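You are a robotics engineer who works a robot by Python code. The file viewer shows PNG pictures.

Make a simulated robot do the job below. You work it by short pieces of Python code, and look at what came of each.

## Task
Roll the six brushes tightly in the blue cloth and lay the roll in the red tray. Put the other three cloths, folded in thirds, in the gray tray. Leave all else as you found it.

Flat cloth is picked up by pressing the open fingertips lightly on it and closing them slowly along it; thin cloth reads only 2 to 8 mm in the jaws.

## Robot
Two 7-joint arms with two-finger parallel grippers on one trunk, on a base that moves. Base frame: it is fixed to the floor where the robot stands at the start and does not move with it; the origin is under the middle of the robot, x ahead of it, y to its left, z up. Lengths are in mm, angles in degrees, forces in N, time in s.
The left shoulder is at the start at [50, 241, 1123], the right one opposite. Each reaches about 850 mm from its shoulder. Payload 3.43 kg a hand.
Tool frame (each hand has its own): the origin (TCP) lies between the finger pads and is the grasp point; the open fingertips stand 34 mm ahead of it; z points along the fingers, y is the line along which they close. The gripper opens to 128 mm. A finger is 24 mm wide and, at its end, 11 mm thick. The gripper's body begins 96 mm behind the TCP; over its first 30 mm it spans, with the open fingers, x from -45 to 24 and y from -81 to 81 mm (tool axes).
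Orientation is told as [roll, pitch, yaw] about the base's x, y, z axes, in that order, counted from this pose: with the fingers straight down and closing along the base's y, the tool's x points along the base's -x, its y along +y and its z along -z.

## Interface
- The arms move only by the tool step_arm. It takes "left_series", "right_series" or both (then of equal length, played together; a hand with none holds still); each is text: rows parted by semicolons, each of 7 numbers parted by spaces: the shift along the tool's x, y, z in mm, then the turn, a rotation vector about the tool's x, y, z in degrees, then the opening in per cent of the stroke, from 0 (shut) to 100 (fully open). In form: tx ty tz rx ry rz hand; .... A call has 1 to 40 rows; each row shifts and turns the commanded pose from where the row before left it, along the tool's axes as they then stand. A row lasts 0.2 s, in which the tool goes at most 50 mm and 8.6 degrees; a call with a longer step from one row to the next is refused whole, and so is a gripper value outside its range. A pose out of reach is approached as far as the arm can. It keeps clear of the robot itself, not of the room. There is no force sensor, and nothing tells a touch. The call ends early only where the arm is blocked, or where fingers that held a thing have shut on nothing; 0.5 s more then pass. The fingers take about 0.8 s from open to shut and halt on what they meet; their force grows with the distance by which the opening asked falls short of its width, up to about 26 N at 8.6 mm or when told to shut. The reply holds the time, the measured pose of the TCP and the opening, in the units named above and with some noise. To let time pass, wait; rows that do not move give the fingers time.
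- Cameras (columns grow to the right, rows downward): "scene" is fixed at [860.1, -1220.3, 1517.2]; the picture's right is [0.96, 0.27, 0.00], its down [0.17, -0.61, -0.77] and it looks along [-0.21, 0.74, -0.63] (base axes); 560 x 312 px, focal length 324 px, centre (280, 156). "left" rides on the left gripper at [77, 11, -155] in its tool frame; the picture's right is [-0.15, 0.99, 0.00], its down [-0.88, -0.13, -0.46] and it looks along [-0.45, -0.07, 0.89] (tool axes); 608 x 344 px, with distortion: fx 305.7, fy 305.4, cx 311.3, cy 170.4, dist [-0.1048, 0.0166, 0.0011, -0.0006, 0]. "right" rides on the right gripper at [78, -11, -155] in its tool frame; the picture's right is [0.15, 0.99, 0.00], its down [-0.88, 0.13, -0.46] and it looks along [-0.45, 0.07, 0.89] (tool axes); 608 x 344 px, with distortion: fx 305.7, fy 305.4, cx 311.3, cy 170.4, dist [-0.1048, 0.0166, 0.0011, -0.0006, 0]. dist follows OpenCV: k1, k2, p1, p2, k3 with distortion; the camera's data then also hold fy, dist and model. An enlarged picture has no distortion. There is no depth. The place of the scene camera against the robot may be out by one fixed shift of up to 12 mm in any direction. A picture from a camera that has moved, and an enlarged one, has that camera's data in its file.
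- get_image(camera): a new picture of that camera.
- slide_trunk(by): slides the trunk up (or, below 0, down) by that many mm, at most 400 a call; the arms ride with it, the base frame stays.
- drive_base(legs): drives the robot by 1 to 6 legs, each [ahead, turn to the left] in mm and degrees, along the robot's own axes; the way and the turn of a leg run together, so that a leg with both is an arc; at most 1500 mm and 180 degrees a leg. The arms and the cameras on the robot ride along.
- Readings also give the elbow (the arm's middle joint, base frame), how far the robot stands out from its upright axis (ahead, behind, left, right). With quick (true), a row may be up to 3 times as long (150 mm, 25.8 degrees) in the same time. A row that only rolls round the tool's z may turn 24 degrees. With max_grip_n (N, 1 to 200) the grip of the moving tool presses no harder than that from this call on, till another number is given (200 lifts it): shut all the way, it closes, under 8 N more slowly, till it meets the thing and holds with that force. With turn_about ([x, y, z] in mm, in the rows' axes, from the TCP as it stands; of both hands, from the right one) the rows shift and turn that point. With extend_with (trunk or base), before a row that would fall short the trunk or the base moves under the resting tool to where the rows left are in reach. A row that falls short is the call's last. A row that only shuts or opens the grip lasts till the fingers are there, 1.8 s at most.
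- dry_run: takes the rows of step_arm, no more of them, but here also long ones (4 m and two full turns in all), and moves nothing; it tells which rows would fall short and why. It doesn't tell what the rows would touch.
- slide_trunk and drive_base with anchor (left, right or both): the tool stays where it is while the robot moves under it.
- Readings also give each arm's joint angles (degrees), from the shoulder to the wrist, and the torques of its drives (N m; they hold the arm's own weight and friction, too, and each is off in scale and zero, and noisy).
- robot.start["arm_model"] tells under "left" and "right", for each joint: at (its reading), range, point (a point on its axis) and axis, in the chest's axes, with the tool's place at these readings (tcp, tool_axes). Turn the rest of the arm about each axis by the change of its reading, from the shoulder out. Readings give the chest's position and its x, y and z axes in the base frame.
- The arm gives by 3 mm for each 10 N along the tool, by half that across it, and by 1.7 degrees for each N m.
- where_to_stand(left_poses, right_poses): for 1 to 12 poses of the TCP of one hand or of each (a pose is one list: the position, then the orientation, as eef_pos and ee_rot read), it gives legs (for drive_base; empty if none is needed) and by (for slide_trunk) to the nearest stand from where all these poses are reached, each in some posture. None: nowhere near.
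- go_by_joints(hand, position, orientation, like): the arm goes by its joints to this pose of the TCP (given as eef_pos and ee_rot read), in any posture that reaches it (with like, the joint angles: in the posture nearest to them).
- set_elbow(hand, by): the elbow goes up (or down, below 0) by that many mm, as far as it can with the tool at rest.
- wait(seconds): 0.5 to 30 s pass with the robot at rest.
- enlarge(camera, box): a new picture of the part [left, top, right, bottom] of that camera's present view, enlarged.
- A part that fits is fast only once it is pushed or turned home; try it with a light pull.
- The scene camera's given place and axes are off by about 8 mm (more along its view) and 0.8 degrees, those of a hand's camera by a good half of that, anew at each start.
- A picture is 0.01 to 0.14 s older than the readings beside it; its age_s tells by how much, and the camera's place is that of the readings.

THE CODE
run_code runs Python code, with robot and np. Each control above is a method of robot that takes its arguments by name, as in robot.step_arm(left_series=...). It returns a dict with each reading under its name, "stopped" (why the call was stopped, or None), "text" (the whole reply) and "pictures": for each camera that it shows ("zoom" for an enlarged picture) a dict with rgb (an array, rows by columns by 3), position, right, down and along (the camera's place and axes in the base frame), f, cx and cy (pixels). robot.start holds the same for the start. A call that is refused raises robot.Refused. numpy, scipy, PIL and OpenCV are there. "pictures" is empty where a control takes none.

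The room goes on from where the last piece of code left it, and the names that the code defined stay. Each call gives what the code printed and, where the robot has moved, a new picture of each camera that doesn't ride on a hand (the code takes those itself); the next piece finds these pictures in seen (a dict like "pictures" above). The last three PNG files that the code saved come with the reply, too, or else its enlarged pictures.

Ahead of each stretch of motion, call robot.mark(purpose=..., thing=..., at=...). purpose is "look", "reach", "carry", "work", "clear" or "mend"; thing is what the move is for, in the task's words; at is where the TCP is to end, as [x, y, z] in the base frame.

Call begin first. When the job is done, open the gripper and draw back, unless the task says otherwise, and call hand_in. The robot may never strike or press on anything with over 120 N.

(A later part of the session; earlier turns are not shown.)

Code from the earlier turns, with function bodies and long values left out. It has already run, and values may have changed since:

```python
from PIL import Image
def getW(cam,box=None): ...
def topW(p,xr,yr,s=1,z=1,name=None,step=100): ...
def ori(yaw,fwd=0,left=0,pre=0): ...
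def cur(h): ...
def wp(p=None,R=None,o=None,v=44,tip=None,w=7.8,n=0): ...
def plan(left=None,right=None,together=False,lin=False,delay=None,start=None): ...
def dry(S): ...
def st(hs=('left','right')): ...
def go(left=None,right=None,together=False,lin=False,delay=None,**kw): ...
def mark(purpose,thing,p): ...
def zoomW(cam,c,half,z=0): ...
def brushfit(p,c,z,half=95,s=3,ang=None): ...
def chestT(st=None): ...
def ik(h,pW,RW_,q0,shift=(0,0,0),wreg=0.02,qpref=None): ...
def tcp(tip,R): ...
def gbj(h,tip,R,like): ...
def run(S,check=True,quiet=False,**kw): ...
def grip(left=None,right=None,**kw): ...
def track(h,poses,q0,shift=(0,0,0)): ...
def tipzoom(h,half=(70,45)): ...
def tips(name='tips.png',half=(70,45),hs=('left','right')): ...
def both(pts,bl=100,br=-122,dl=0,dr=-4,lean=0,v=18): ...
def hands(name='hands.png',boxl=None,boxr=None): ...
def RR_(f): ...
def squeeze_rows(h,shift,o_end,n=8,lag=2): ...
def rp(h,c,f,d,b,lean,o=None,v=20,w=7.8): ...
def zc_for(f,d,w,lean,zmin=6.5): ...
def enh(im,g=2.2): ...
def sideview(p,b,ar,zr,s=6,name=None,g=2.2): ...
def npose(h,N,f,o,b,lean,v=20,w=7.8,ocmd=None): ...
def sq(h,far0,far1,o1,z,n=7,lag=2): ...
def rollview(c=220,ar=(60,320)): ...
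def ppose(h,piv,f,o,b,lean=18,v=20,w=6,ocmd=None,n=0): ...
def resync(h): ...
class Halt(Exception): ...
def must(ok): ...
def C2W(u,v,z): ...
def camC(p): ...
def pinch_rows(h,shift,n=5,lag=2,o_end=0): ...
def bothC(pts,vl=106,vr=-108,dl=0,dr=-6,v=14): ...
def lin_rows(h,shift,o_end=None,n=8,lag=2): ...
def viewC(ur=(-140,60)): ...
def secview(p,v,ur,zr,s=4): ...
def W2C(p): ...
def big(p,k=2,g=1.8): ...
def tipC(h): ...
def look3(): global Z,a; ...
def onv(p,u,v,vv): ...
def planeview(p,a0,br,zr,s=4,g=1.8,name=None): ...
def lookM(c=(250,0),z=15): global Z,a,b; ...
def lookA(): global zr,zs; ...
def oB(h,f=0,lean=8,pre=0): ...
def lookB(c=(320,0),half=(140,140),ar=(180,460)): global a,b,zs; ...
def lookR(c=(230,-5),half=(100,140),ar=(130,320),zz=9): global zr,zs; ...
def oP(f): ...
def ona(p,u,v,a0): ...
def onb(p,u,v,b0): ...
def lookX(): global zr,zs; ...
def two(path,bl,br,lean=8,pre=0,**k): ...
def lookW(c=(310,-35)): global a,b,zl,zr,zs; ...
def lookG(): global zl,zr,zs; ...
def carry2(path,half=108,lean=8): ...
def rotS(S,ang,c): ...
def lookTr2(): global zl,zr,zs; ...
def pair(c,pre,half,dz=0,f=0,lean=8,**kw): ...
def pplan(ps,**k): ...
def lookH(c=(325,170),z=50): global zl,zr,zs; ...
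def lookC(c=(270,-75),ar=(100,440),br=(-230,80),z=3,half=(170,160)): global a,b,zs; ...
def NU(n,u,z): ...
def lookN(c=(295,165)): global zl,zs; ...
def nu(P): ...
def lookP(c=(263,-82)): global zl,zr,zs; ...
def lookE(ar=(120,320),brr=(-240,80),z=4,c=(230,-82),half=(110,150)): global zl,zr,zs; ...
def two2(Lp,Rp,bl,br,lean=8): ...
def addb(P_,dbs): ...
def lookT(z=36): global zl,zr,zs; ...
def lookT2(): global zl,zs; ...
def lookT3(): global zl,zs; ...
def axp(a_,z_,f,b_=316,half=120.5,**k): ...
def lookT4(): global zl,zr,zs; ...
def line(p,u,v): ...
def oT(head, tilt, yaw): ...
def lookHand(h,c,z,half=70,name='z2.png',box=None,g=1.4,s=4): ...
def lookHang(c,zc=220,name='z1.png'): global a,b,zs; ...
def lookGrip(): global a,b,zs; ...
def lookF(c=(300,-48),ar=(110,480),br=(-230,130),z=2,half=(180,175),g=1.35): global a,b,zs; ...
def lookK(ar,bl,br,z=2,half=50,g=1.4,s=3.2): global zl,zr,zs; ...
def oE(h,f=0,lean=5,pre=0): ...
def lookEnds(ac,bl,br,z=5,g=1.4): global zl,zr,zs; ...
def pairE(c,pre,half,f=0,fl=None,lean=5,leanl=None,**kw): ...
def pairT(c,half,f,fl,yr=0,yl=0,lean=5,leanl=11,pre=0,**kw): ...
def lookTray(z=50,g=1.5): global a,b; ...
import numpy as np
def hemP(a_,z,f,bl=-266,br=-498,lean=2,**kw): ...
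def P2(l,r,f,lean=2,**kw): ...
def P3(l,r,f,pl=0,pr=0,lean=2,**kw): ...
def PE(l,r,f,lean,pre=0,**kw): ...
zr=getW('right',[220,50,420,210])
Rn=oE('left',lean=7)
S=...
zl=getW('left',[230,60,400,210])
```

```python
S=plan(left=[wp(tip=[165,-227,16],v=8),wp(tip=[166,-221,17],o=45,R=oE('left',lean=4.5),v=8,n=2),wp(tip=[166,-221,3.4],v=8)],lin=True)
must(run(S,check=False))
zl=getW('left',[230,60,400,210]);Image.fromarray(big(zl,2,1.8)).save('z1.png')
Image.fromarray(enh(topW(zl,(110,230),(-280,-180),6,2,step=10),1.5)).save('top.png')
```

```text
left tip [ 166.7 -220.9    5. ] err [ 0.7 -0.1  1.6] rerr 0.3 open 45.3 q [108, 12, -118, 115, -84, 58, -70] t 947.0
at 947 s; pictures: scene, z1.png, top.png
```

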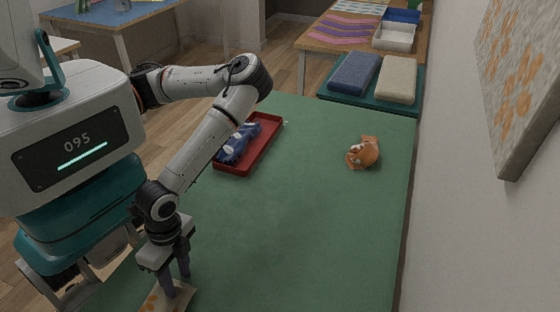

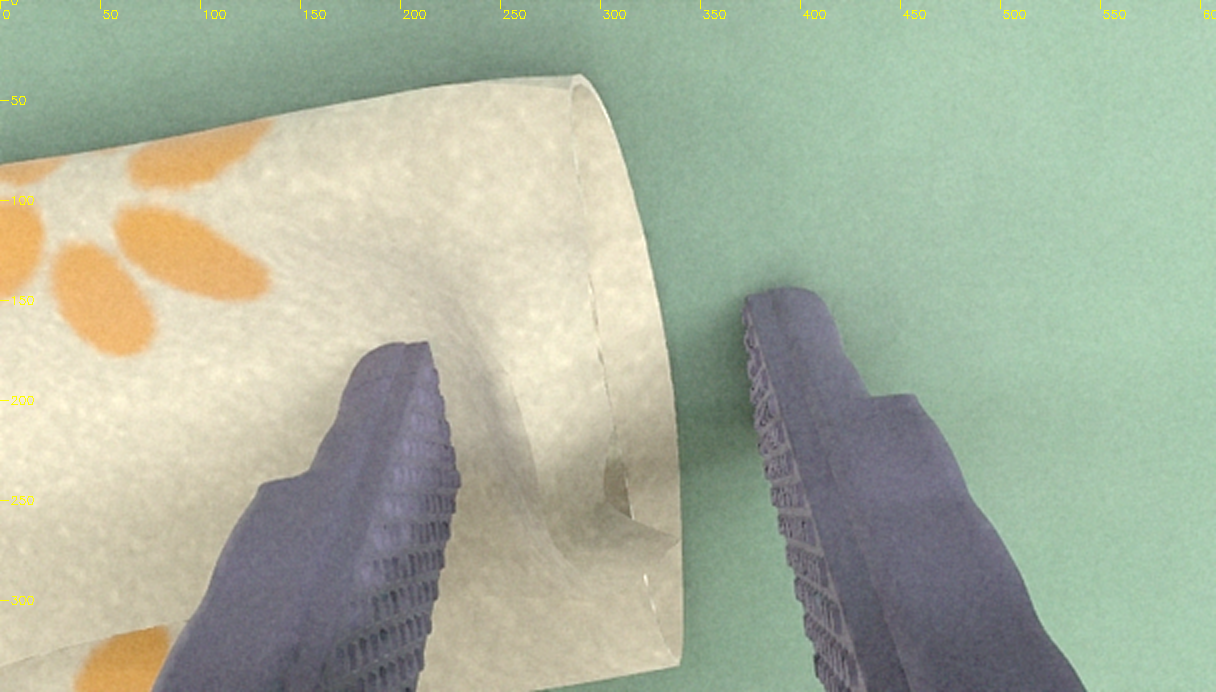

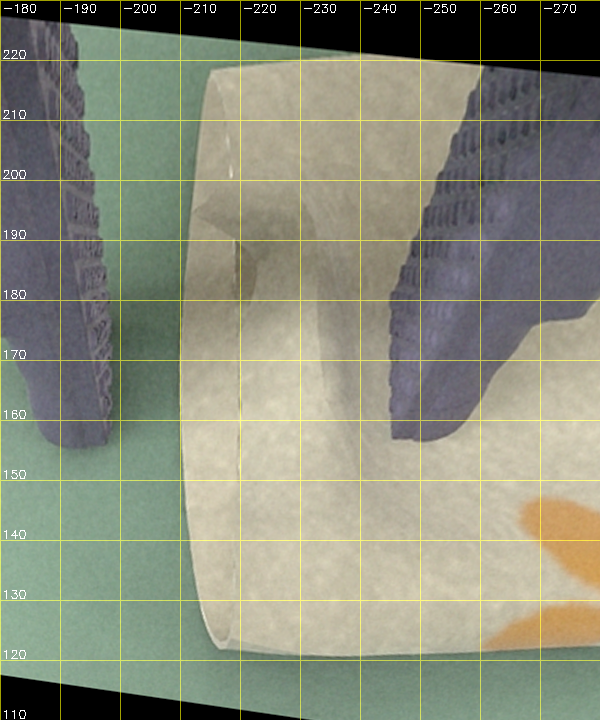

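```python
S={'left':pinch_rows('left',[0,-17,0],n=8)}
must(run(S,check=False))
zl=getW('left',[230,60,400,210]);Image.fromarray(big(zl,2,1.8)).save('z1.png');a,b=hands()
```

```text
left tip [ 166.9 -237.7    6.2] err [0.9 0.5 2.8] rerr 0.4 open 8.5 q [108, 10, -116, 112, -83, 58, -69] t 950.0
at 950 s; pictures: scene, z1.png, hands.png
```

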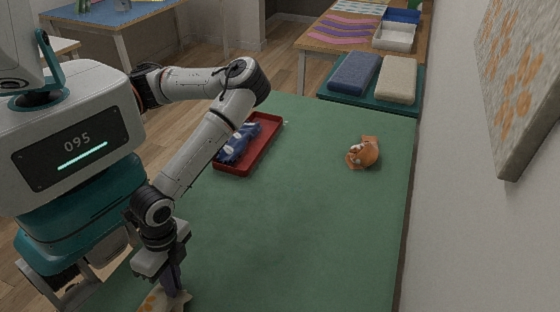

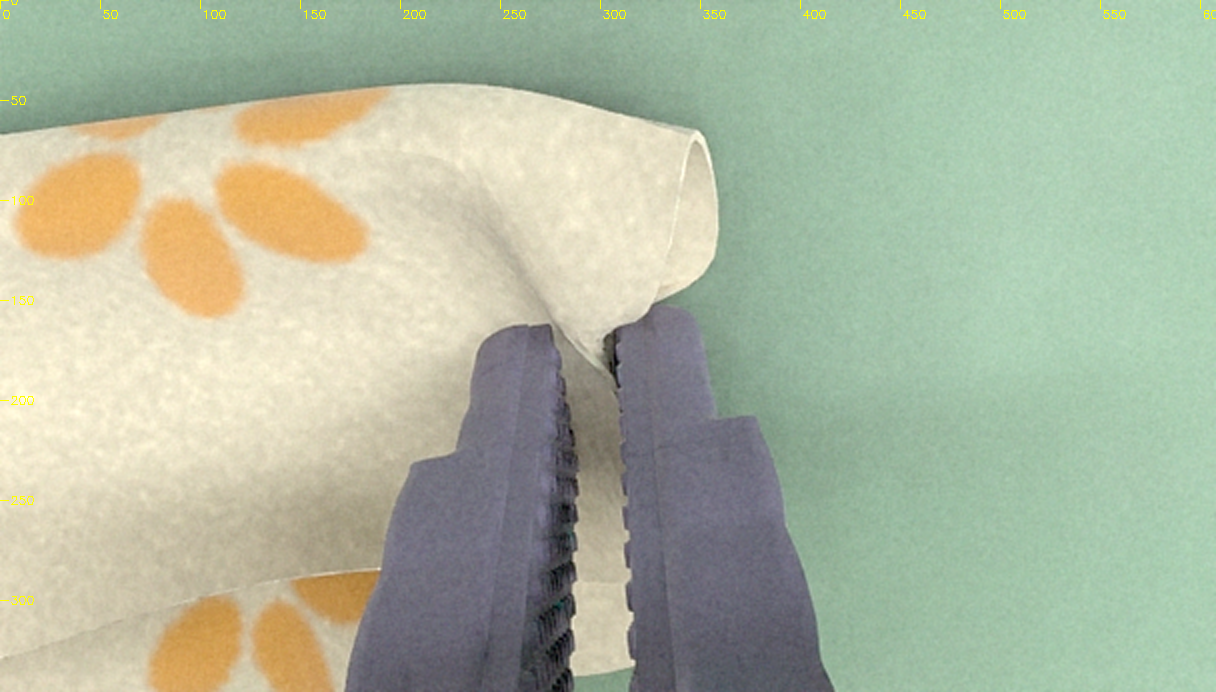

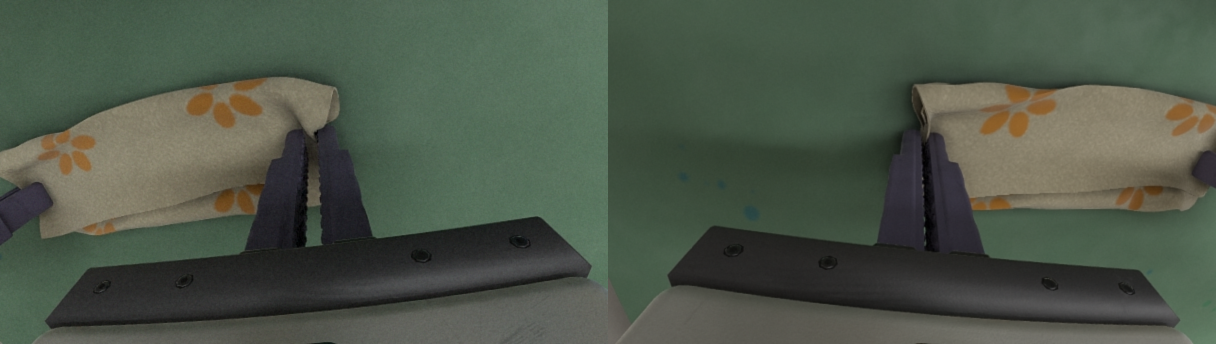

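```python
mark('carry','beige cloth folded in thirds',[175,-365,55])
S=plan(left=[wp(tip=[166,-237,22],v=5)],right=[wp(tip=[186,-489.5,22],v=5)],together=True)
ok=run(S,check=False)
zl=getW('left',[230,60,400,210]);Image.fromarray(big(zl,2,1.8)).save('z1.png');a,b=hands()
zs=getW('scene',[130,270,215,312]);Image.fromarray(big(zs,2,1.8)).save('z2.png')
```

```text
left tip [ 167.1 -237.3   21.5] err [ 1.2 -0.2 -0.5] rerr 0.3 open 3.0 q [109, 10, -115, 113, -81, 60, -70] t 951.5
right tip [ 185.2 -490.4   21.6] err [-0.7 -0.9 -0.4] rerr 0.2 open 3.4 q [99, 59, -108, 112, -86, 76, -143] t 951.5
at 952 s; pictures: scene, z1.png, hands.png, z2.png
```

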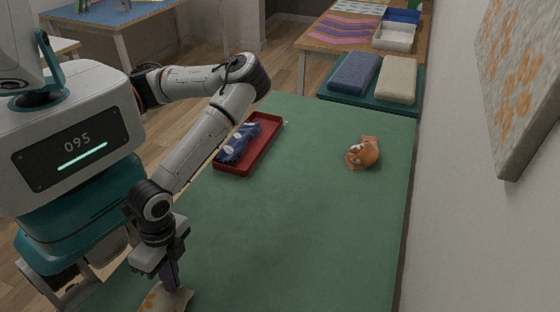

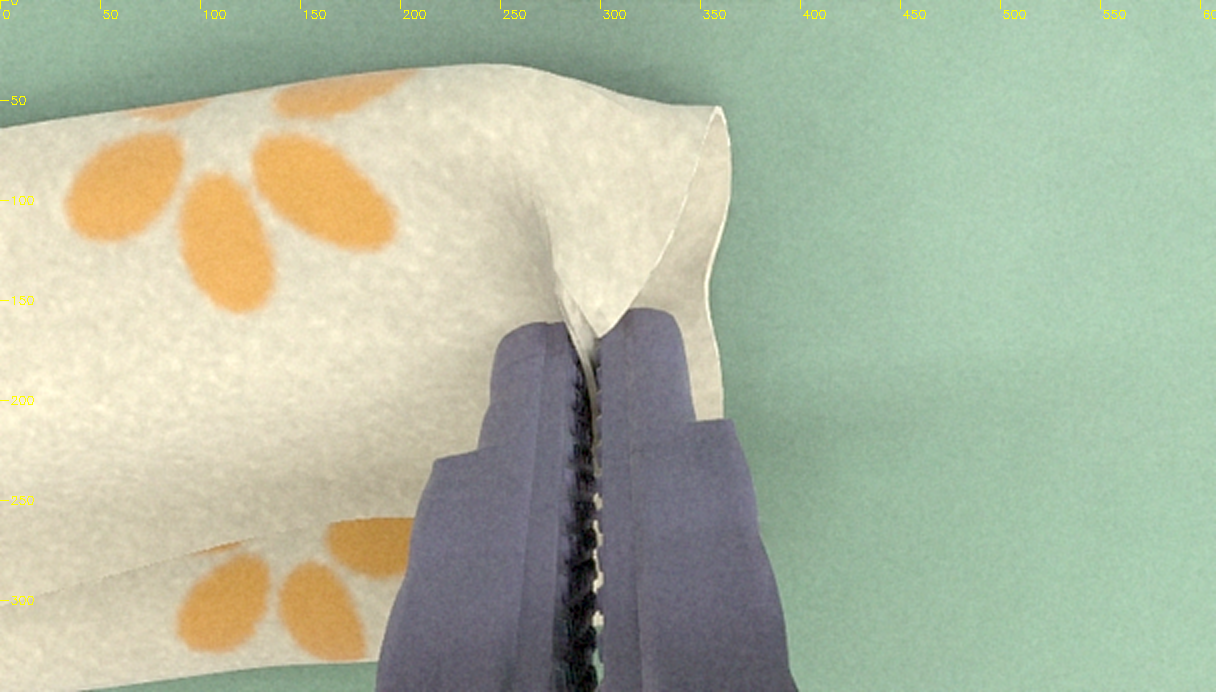

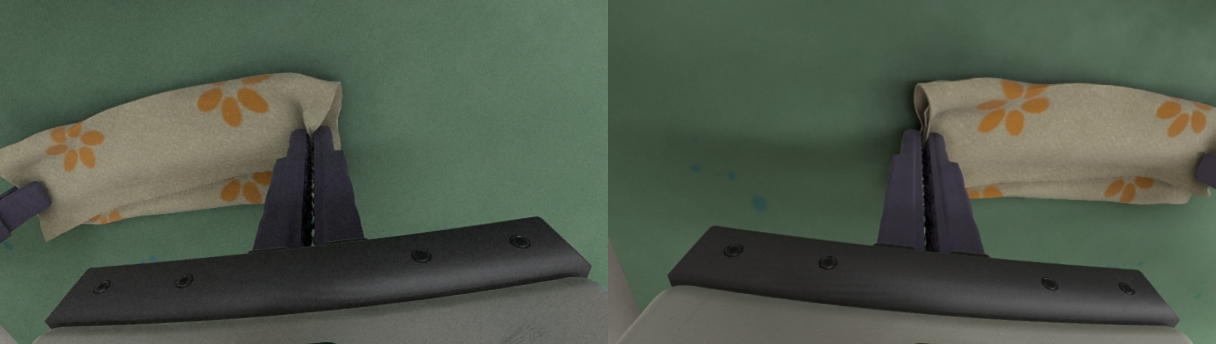

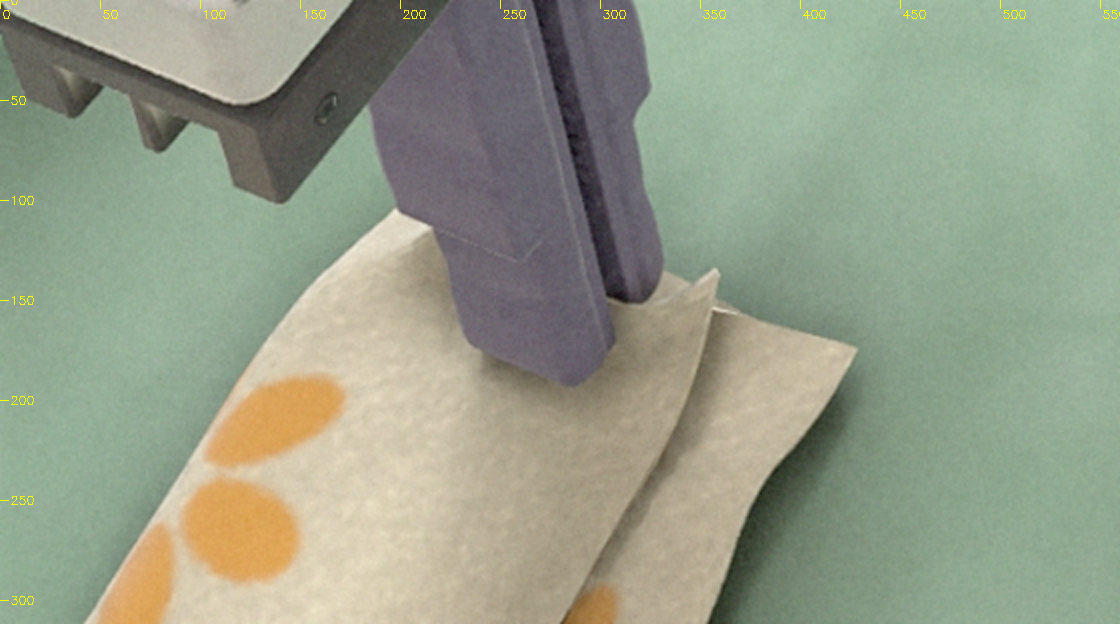

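```python
mark('mend','beige cloth, left end: catch all three layers',[166,-222,52])
S=plan(left=[wp(tip=[166,-230,10],v=6)],right=[wp(tip=[186,-489.5,7],v=6)],together=True)
must(run(S,check=False,quiet=True))
S=plan(left=[wp(tip=[166,-214,10],o=24,v=5,n=4),wp(tip=[166,-220,26],o=42,R=oE('left',lean=3.8),v=8)],lin=True)
must(run(S,check=False))
zl=getW('left',[200,50,400,210]);Image.fromarray(big(zl,2,1.8)).save('z1.png')
Image.fromarray(enh(topW(zl,(110,230),(-290,-180),6,2,step=10),1.5)).save('top.png')
zs=getW('scene',[130,270,215,312]);Image.fromarray(big(zs,2,1.8)).save('z2.png')
```

```text
left tip [ 167.3 -219.7   25.4] err [ 1.2  0.3 -0.6] rerr 0.2 open 41.8 q [111, 12, -116, 116, -81, 60, -70] t 954.6
at 955 s; pictures: scene, z1.png, top.png, z2.png
```

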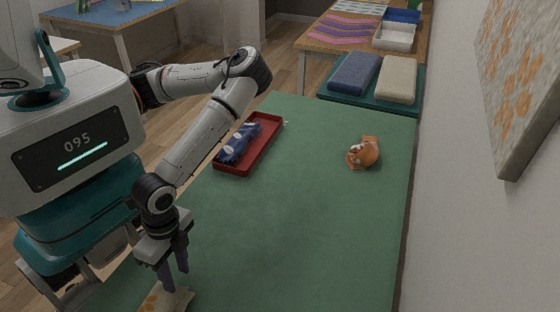

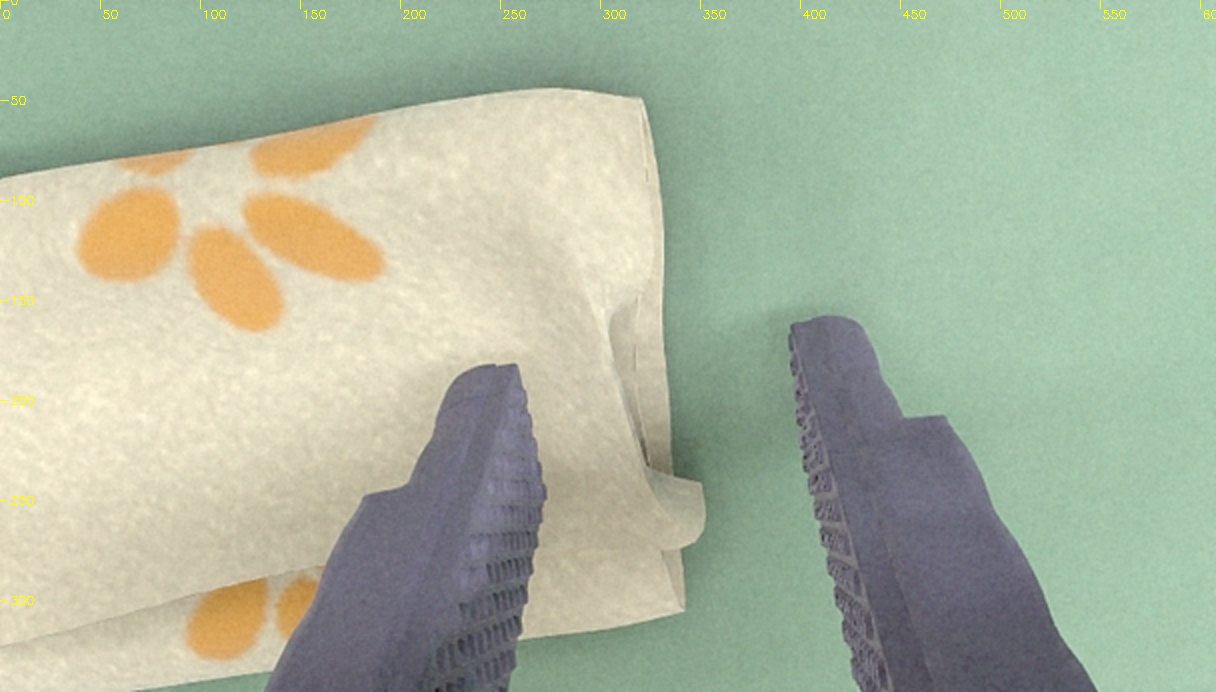

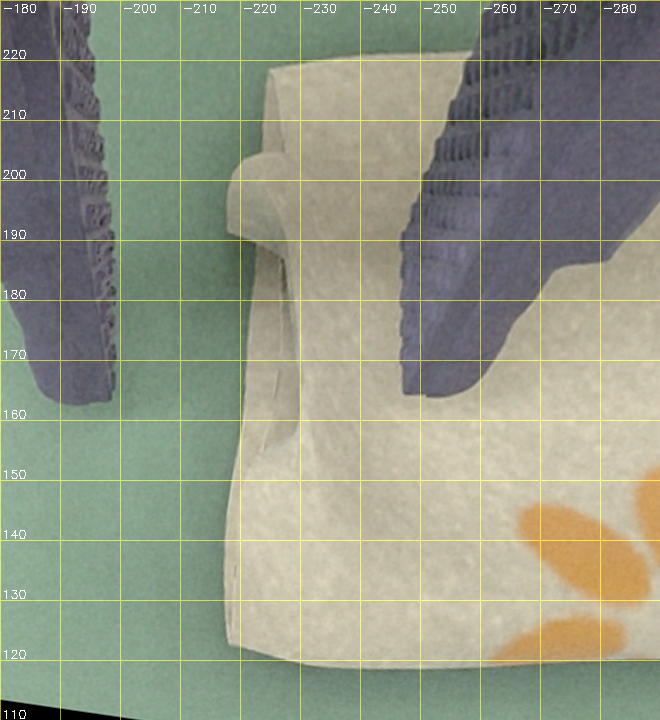

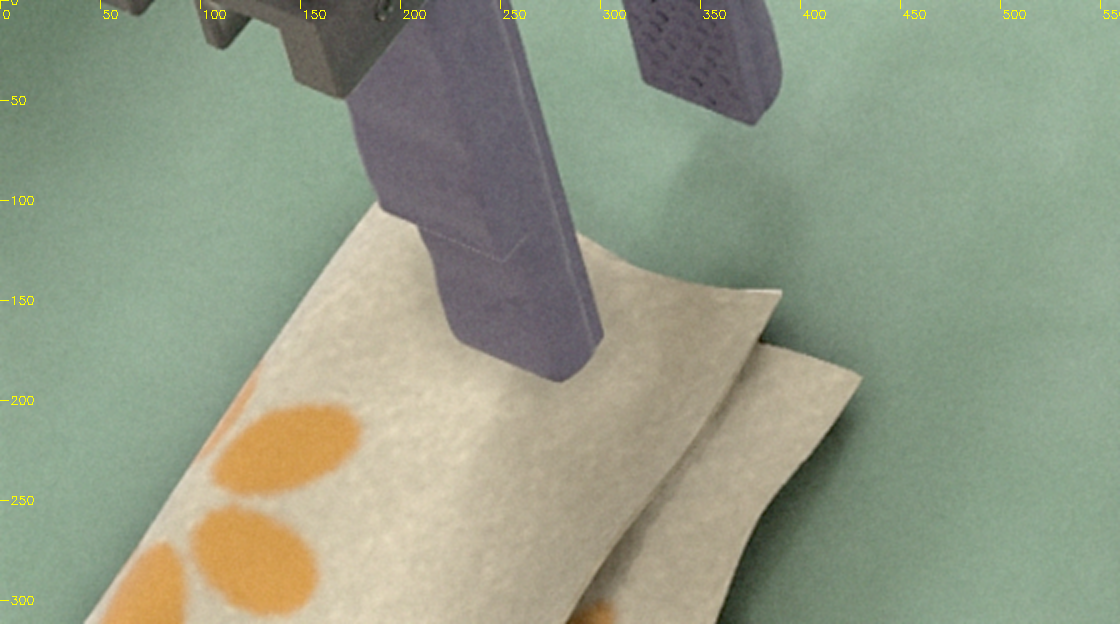

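```python
S=plan(left=[wp(tip=[165,-237,20],R=oE('left',lean=3.6,pre=-4),v=10),wp(tip=[165,-239.5,12],v=8),wp(tip=[165,-239.5,2.8],v=6)])
must(run(S,check=False))
zl=getW('left',[230,60,400,210]);Image.fromarray(big(zl,2,1.8)).save('z1.png')
Image.fromarray(enh(topW(zl,(110,230),(-290,-190),6,2,step=10),1.5)).save('top.png')
```

```text
left tip [ 165.6 -239.3    4.5] err [0.5 0.2 1.7] rerr 0.2 open 41.9 q [107, 8, -116, 111, -82, 59, -74] t 956.0
at 956 s; pictures: scene, z1.png, top.png
```

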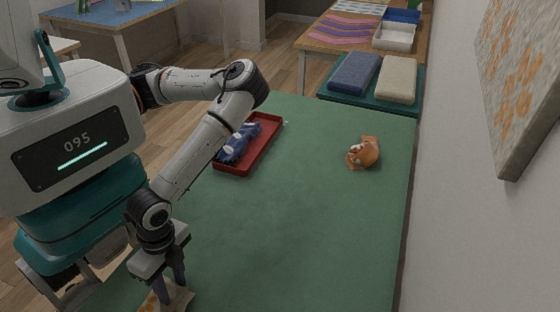

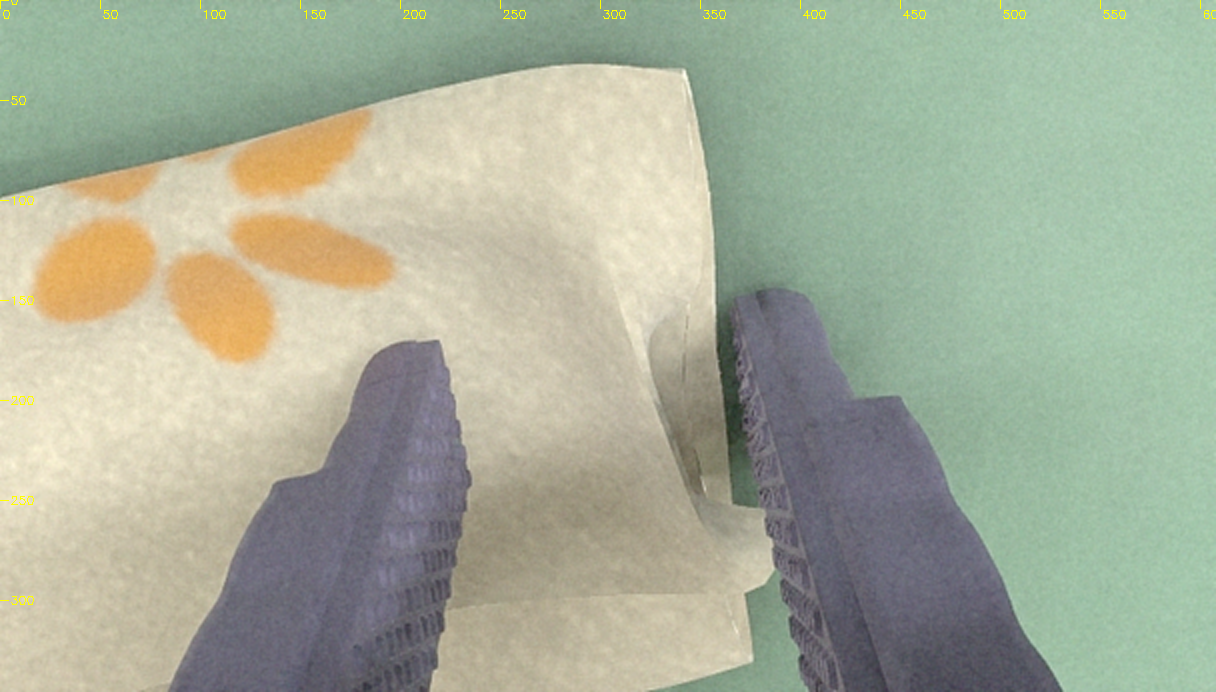

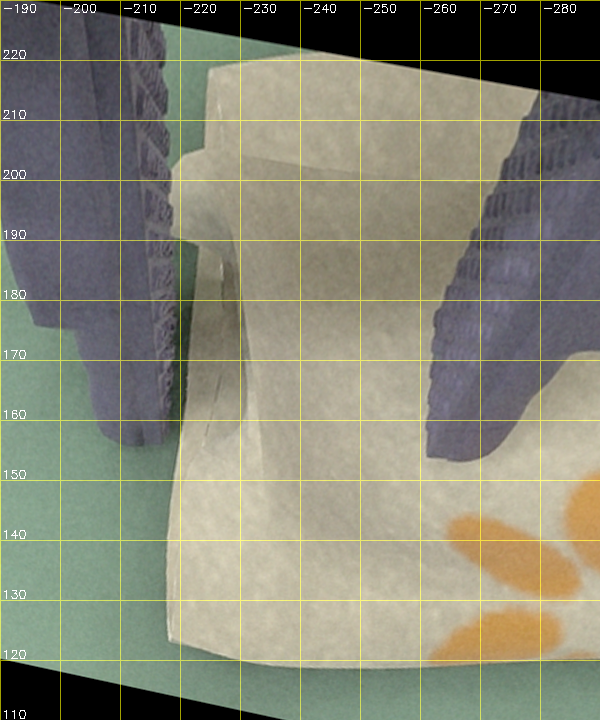

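```python
p,R,o=cur('left');tip0=p+R[:,2]*34;S=[];n=9
for i in range(1,n+3):
    s=min(1,i/n);s2=np.clip((i-3)/(n-1),0,1);Rn=oE('left',lean=3.6+2.6*s2,pre=-4)
    t=tip0+np.array([-0.8,-12,-0.3])*s2
    S.append((t-Rn[:,2]*34,Rn,o*(1-s)))
must(run({'left':S},check=False))
zl=getW('left',[230,60,400,210]);Image.fromarray(big(zl,2,1.8)).save('z1.png');a,b=hands()
```

```text
left tip [ 165.5 -250.7    4.9] err [1.2 0.8 2.4] rerr 0.2 open 6.7 q [106, 9, -116, 111, -84, 57, -73] t 959.2
at 959 s; pictures: scene, z1.png, hands.png
```

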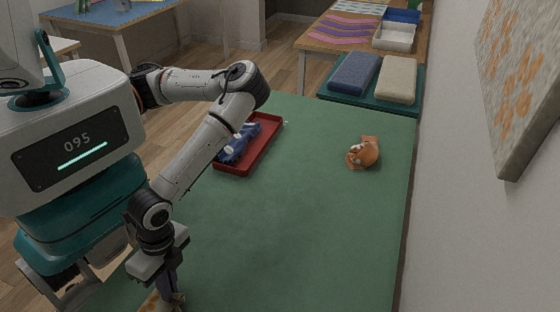

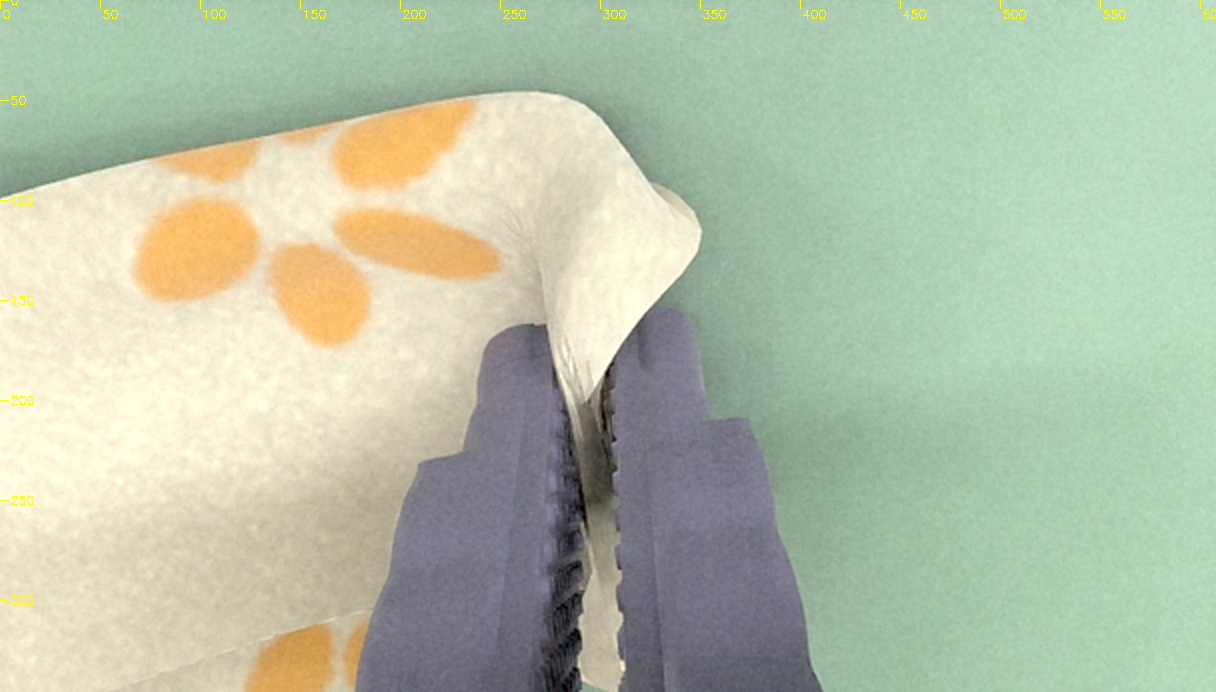

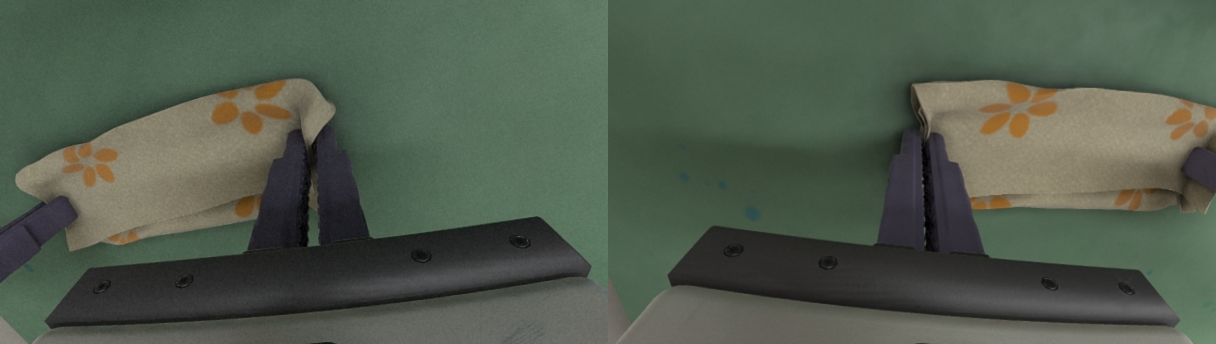

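```python
mark('carry','beige cloth folded in thirds, into the gray tray',[485,-419,140])
def PT(c,half,f,fl,lean,leanl,pre,yl=0,yr=0,**kw): return pairT(c,half,f,fl,yr=yr,yl=yl,lean=lean,leanl=leanl,pre=pre,**kw)
S=pplan([PT([178,-370,45],119.3,0,0,4.5,6,4.9,yl=-8,yr=-4,v=14)])
must(run(S))
a,b=hands('z1.png')
zs=getW('scene',[130,255,235,312]);Image.fromarray(big(zs,2,1.8)).save('z2.png')
```

```text
left tip [ 168.5 -251.5   44.2] err [ 0.9 -0.4 -0.8] rerr 0.4 open 5.0 q [111, 10, -112, 112, -78, 60, -75] t 960.7
right tip [ 187.6 -490.2   44.6] err [-0.7 -1.4 -0.4] rerr 0.3 open 3.4 q [101, 60, -105, 112, -84, 80, -143] t 960.7
at 961 s; pictures: scene, z1.png, z2.png
```

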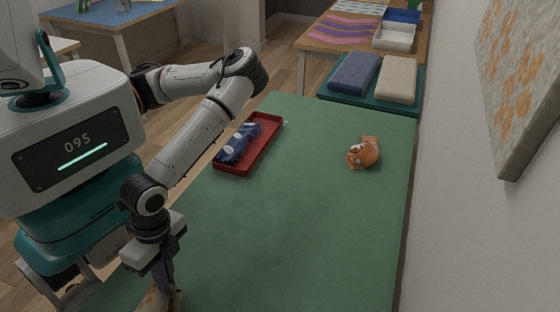

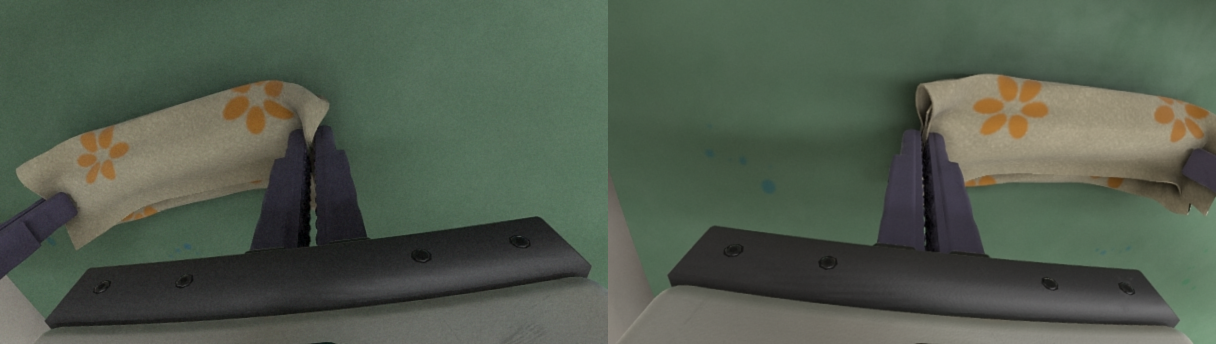

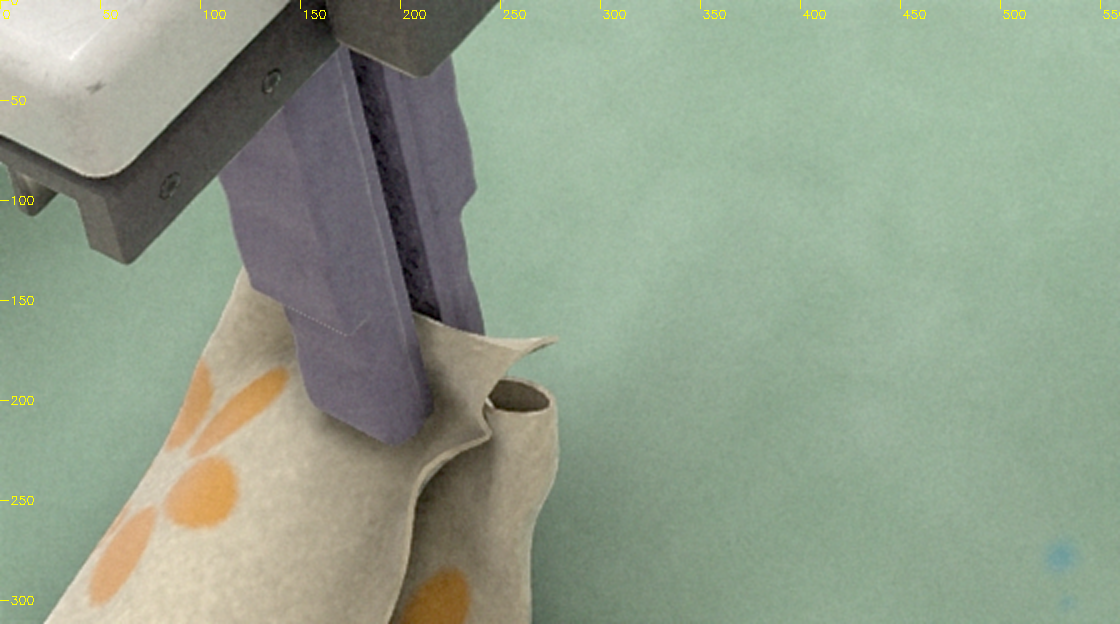

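```python
S=pplan([PT([270,-385,105],119.3,4,4,3,7,3,yl=-5,yr=-3,v=36),PT([400,-408,122],119.3,14,12,0,9,1,yl=-3,yr=-2,v=36),PT([497,-419,100],119.3,22,19,-3,11,0,yl=-2,yr=-2,v=30)])
print(dry(S))
must(run(S))
lookTray(60)
```

```text
every row is in reach
left tip [ 497.6 -299.8   99.1] err [ 0.6 -0.1 -0.9] rerr 0.1 open 5.0 q [101, 1, -109, 49, -80, 64, -123] t 963.6
right tip [ 496.8 -539.4   99.6] err [-0.  -1.  -0.4] rerr 0.2 open 3.4 q [96, 22, -100, 45, -88, 68, -166] t 963.6
at 964 s; pictures: scene, hands.png, top.png
```

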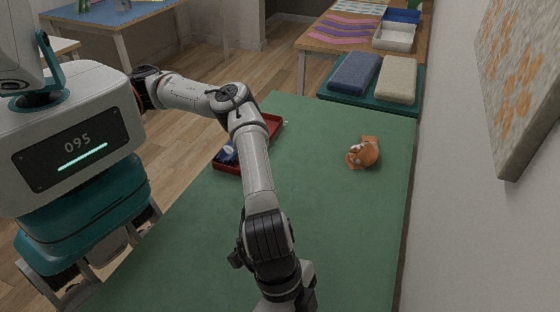

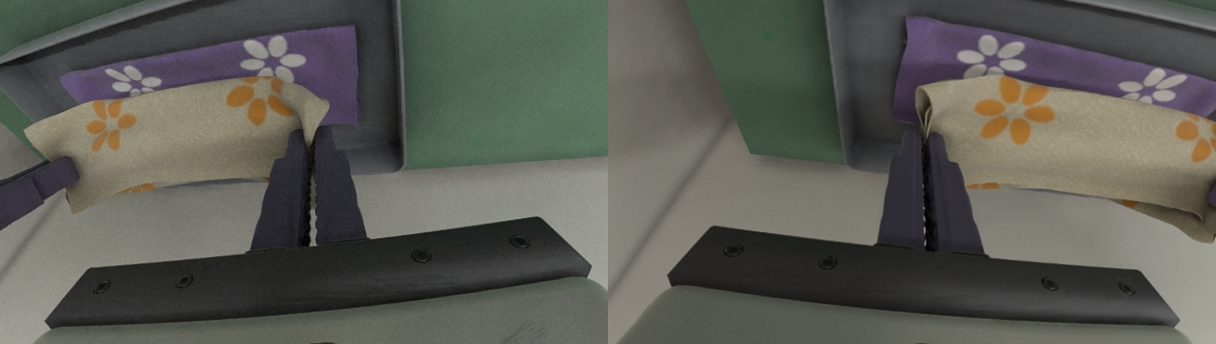

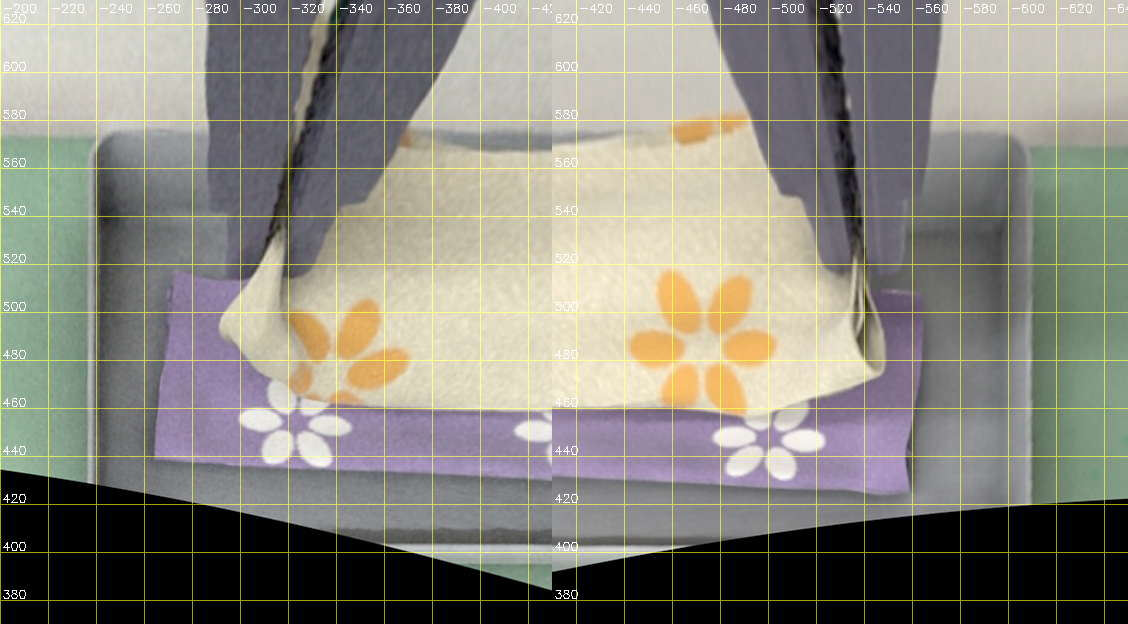

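```python
mark('carry','beige cloth folded in thirds, into the gray tray',[489,-419,58])
e=PT([502,-419,26],119.3,22,19,-3,11,0,yl=-2,yr=-2,v=14)
e[0]['tip'][2]=24;e[1]['tip'][2]=28
S=pplan([PT([496,-419,55],119.3,22,19,-3,11,0,yl=-2,yr=-2,v=24),e])
must(run(S))
lookTray(18)
```

```text
left tip [ 502.6 -300.3   23.2] err [ 0.6 -0.6 -0.8] rerr 0.1 open 4.8 q [93, -1, -112, 46, -83, 58, -123] t 965.5
right tip [ 501.3 -539.2   27.6] err [-0.6 -0.8 -0.4] rerr 0.3 open 3.4 q [89, 20, -100, 42, -90, 61, -167] t 965.5
at 966 s; pictures: scene, hands.png, top.png
```

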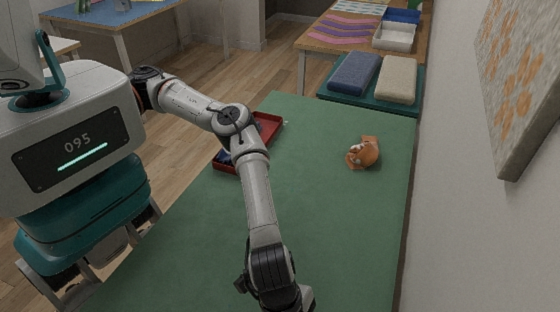

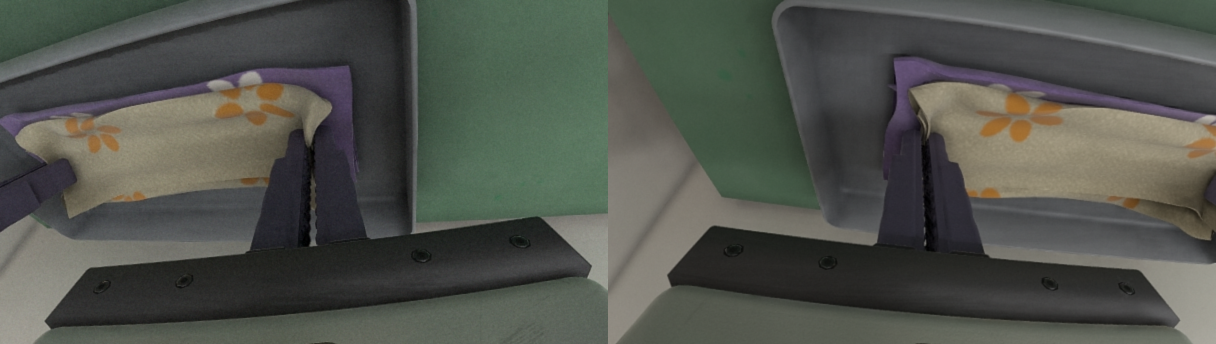

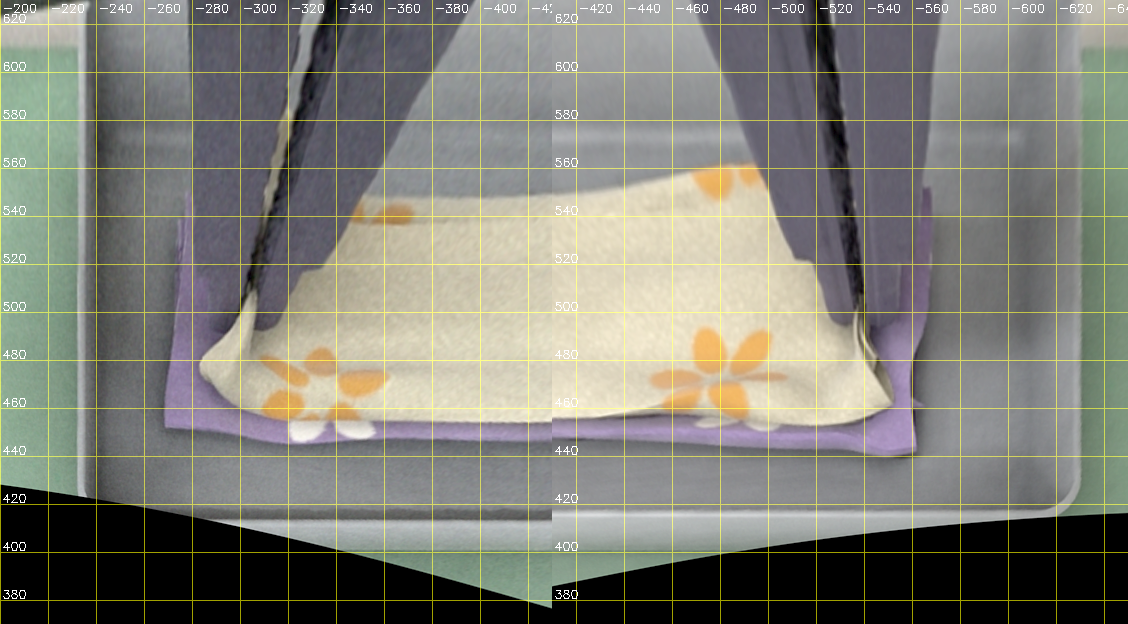

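```python
mark('clear','beige cloth',[470,-420,110])
S={'left':lin_rows('left',[0,11,1],26,n=5),'right':lin_rows('right',[0,-11,0],26,n=5)}
must(run(S,check=False,quiet=True))
Rl=ori(-2,fwd=19,left=-3);Rr=ori(-6,fwd=22,left=-2)
S=plan(left=[wp(tip=[502,-281,22],R=Rl,o=24,v=6,w=4),wp(tip=[502,-266,21.5],o=10,v=6),wp(tip=[492,-270,72],R=ori(-2,fwd=17,left=-6),v=24)],
 right=[wp(tip=[502,-561,26],R=Rr,o=24,v=6),wp(tip=[502,-582,26],o=10,v=6),wp(tip=[490,-578,76],v=24)],together=True)
print(dry(S))
must(run(S))
lookTray(18)
zl=getW('left',[0,20,360,200]);zr=getW('right',[260,20,608,210])
Image.fromarray(big(zl,2,1.5)).save('z1.png');Image.fromarray(big(zr,2,1.5)).save('z2.png')
```

```text
every row is in reach
left tip [ 492.7 -270.5   71.1] err [ 0.8 -0.8 -0.8] rerr 0.4 open 11.4 q [100, 1, -112, 49, -80, 66, -122] t 970.7
right tip [ 489.4 -579.2   75.7] err [-0.7 -1.3 -0.3] rerr 0.3 open 9.1 q [93, 26, -98, 43, -87, 65, -168] t 970.7
at 971 s; pictures: scene, top.png, z1.png, z2.png
```

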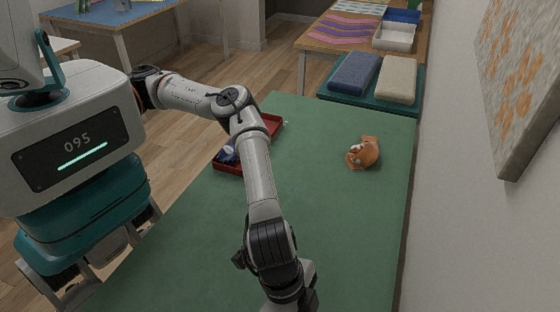

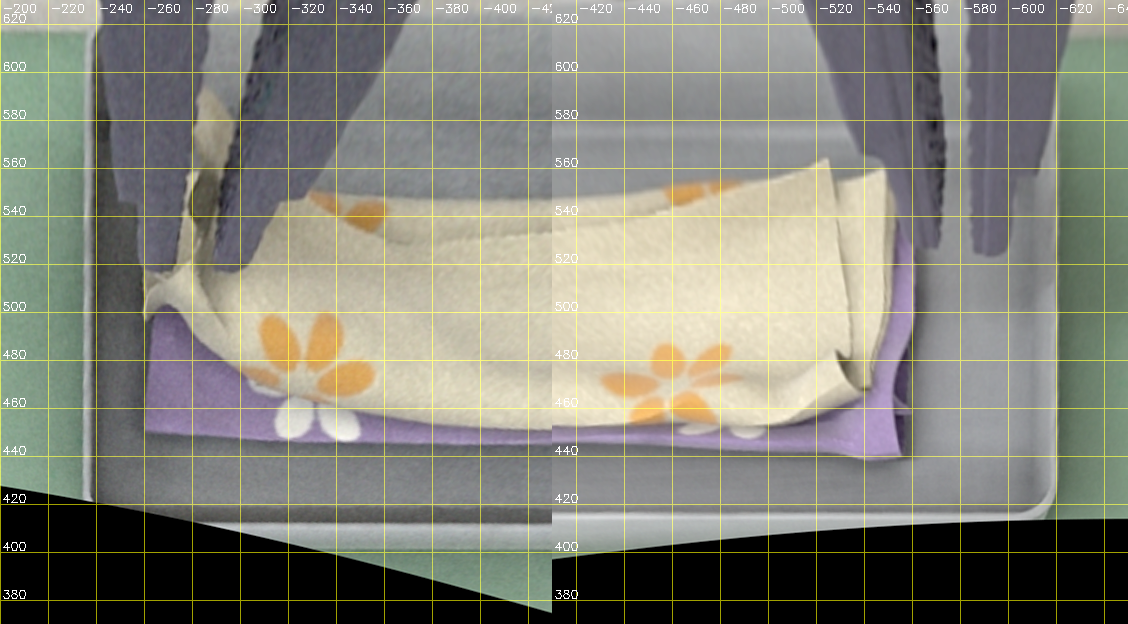

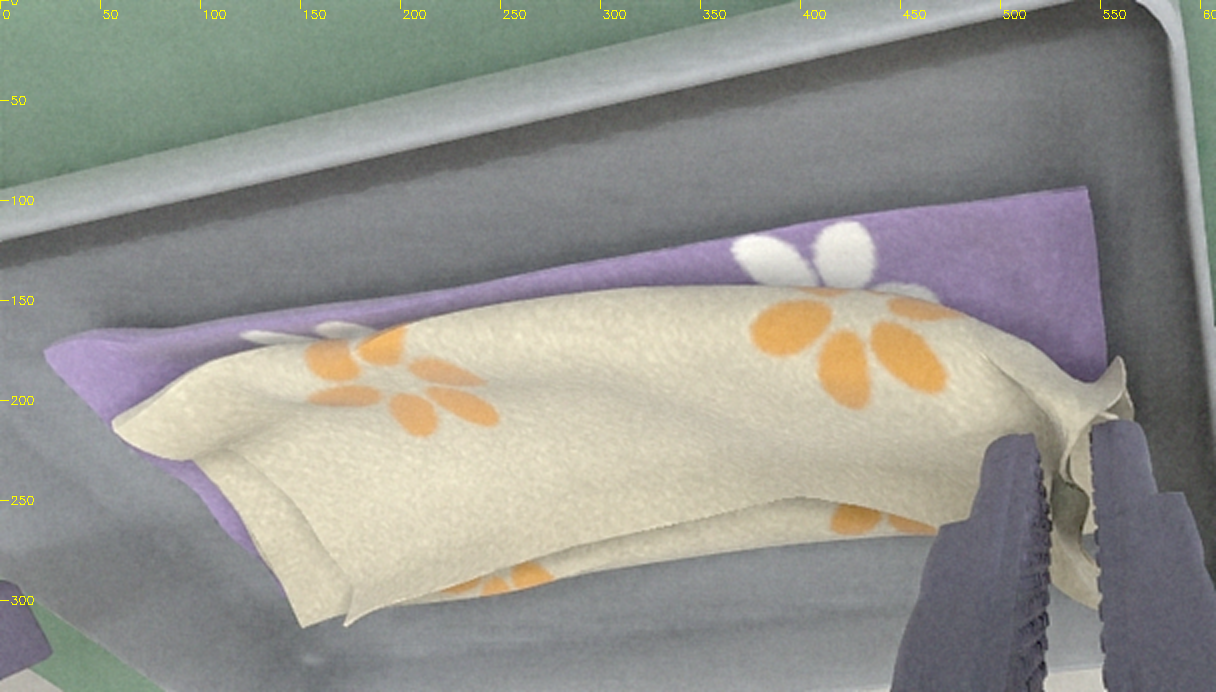

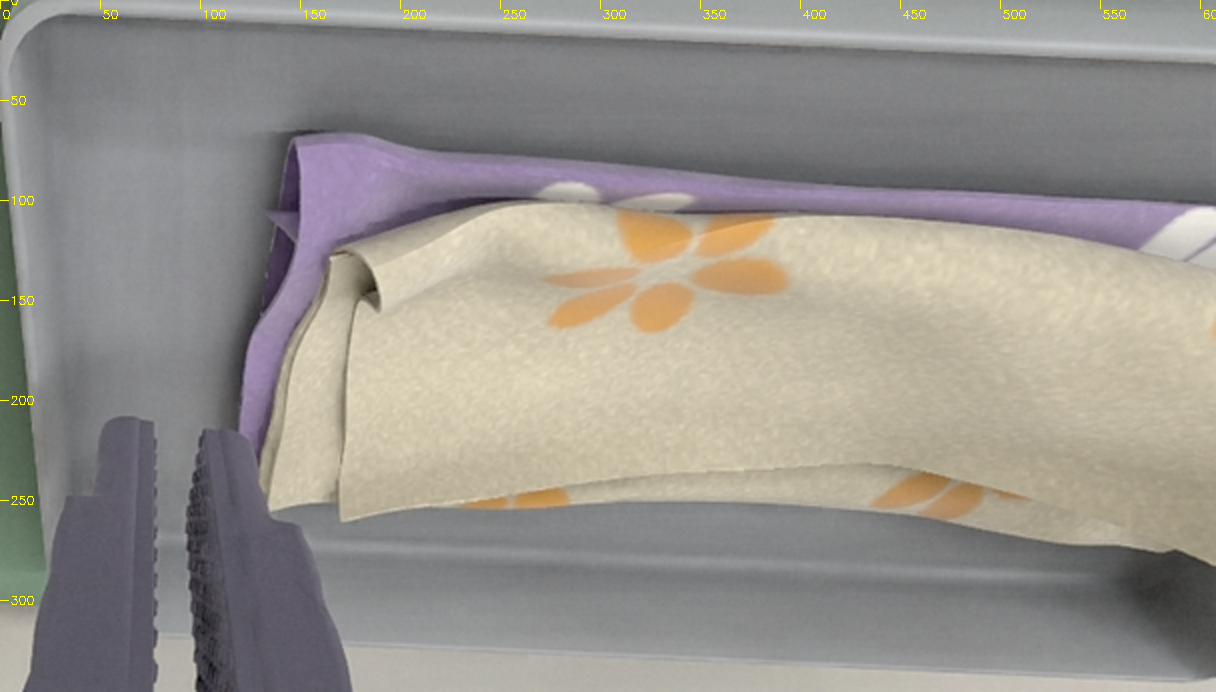

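```python
mark('mend','beige cloth, let its left end go',[488,-290,100])
S=plan(left=[wp(tip=[499,-288,42],R=ori(-2,fwd=18,left=-5),v=12),wp(tip=[499,-288,38],o=44,v=4,n=4),wp(tip=[490,-280,85],v=16)],lin=True)
print(dry(S))
must(run(S))
lookTray(18)
zl=getW('left',[0,20,380,220]);zr=getW('right',[260,20,608,210])
Image.fromarray(big(zl,2,1.5)).save('z1.png');Image.fromarray(big(zr,2,1.5)).save('z2.png')
```

```text
every row is in reach
left tip [ 491.4 -279.7   84.4] err [ 1.3  0.3 -0.6] rerr 0.2 open 44.2 q [101, -1, -112, 48, -81, 68, -121] t 974.2
at 974 s; pictures: scene, top.png, z1.png, z2.png
```

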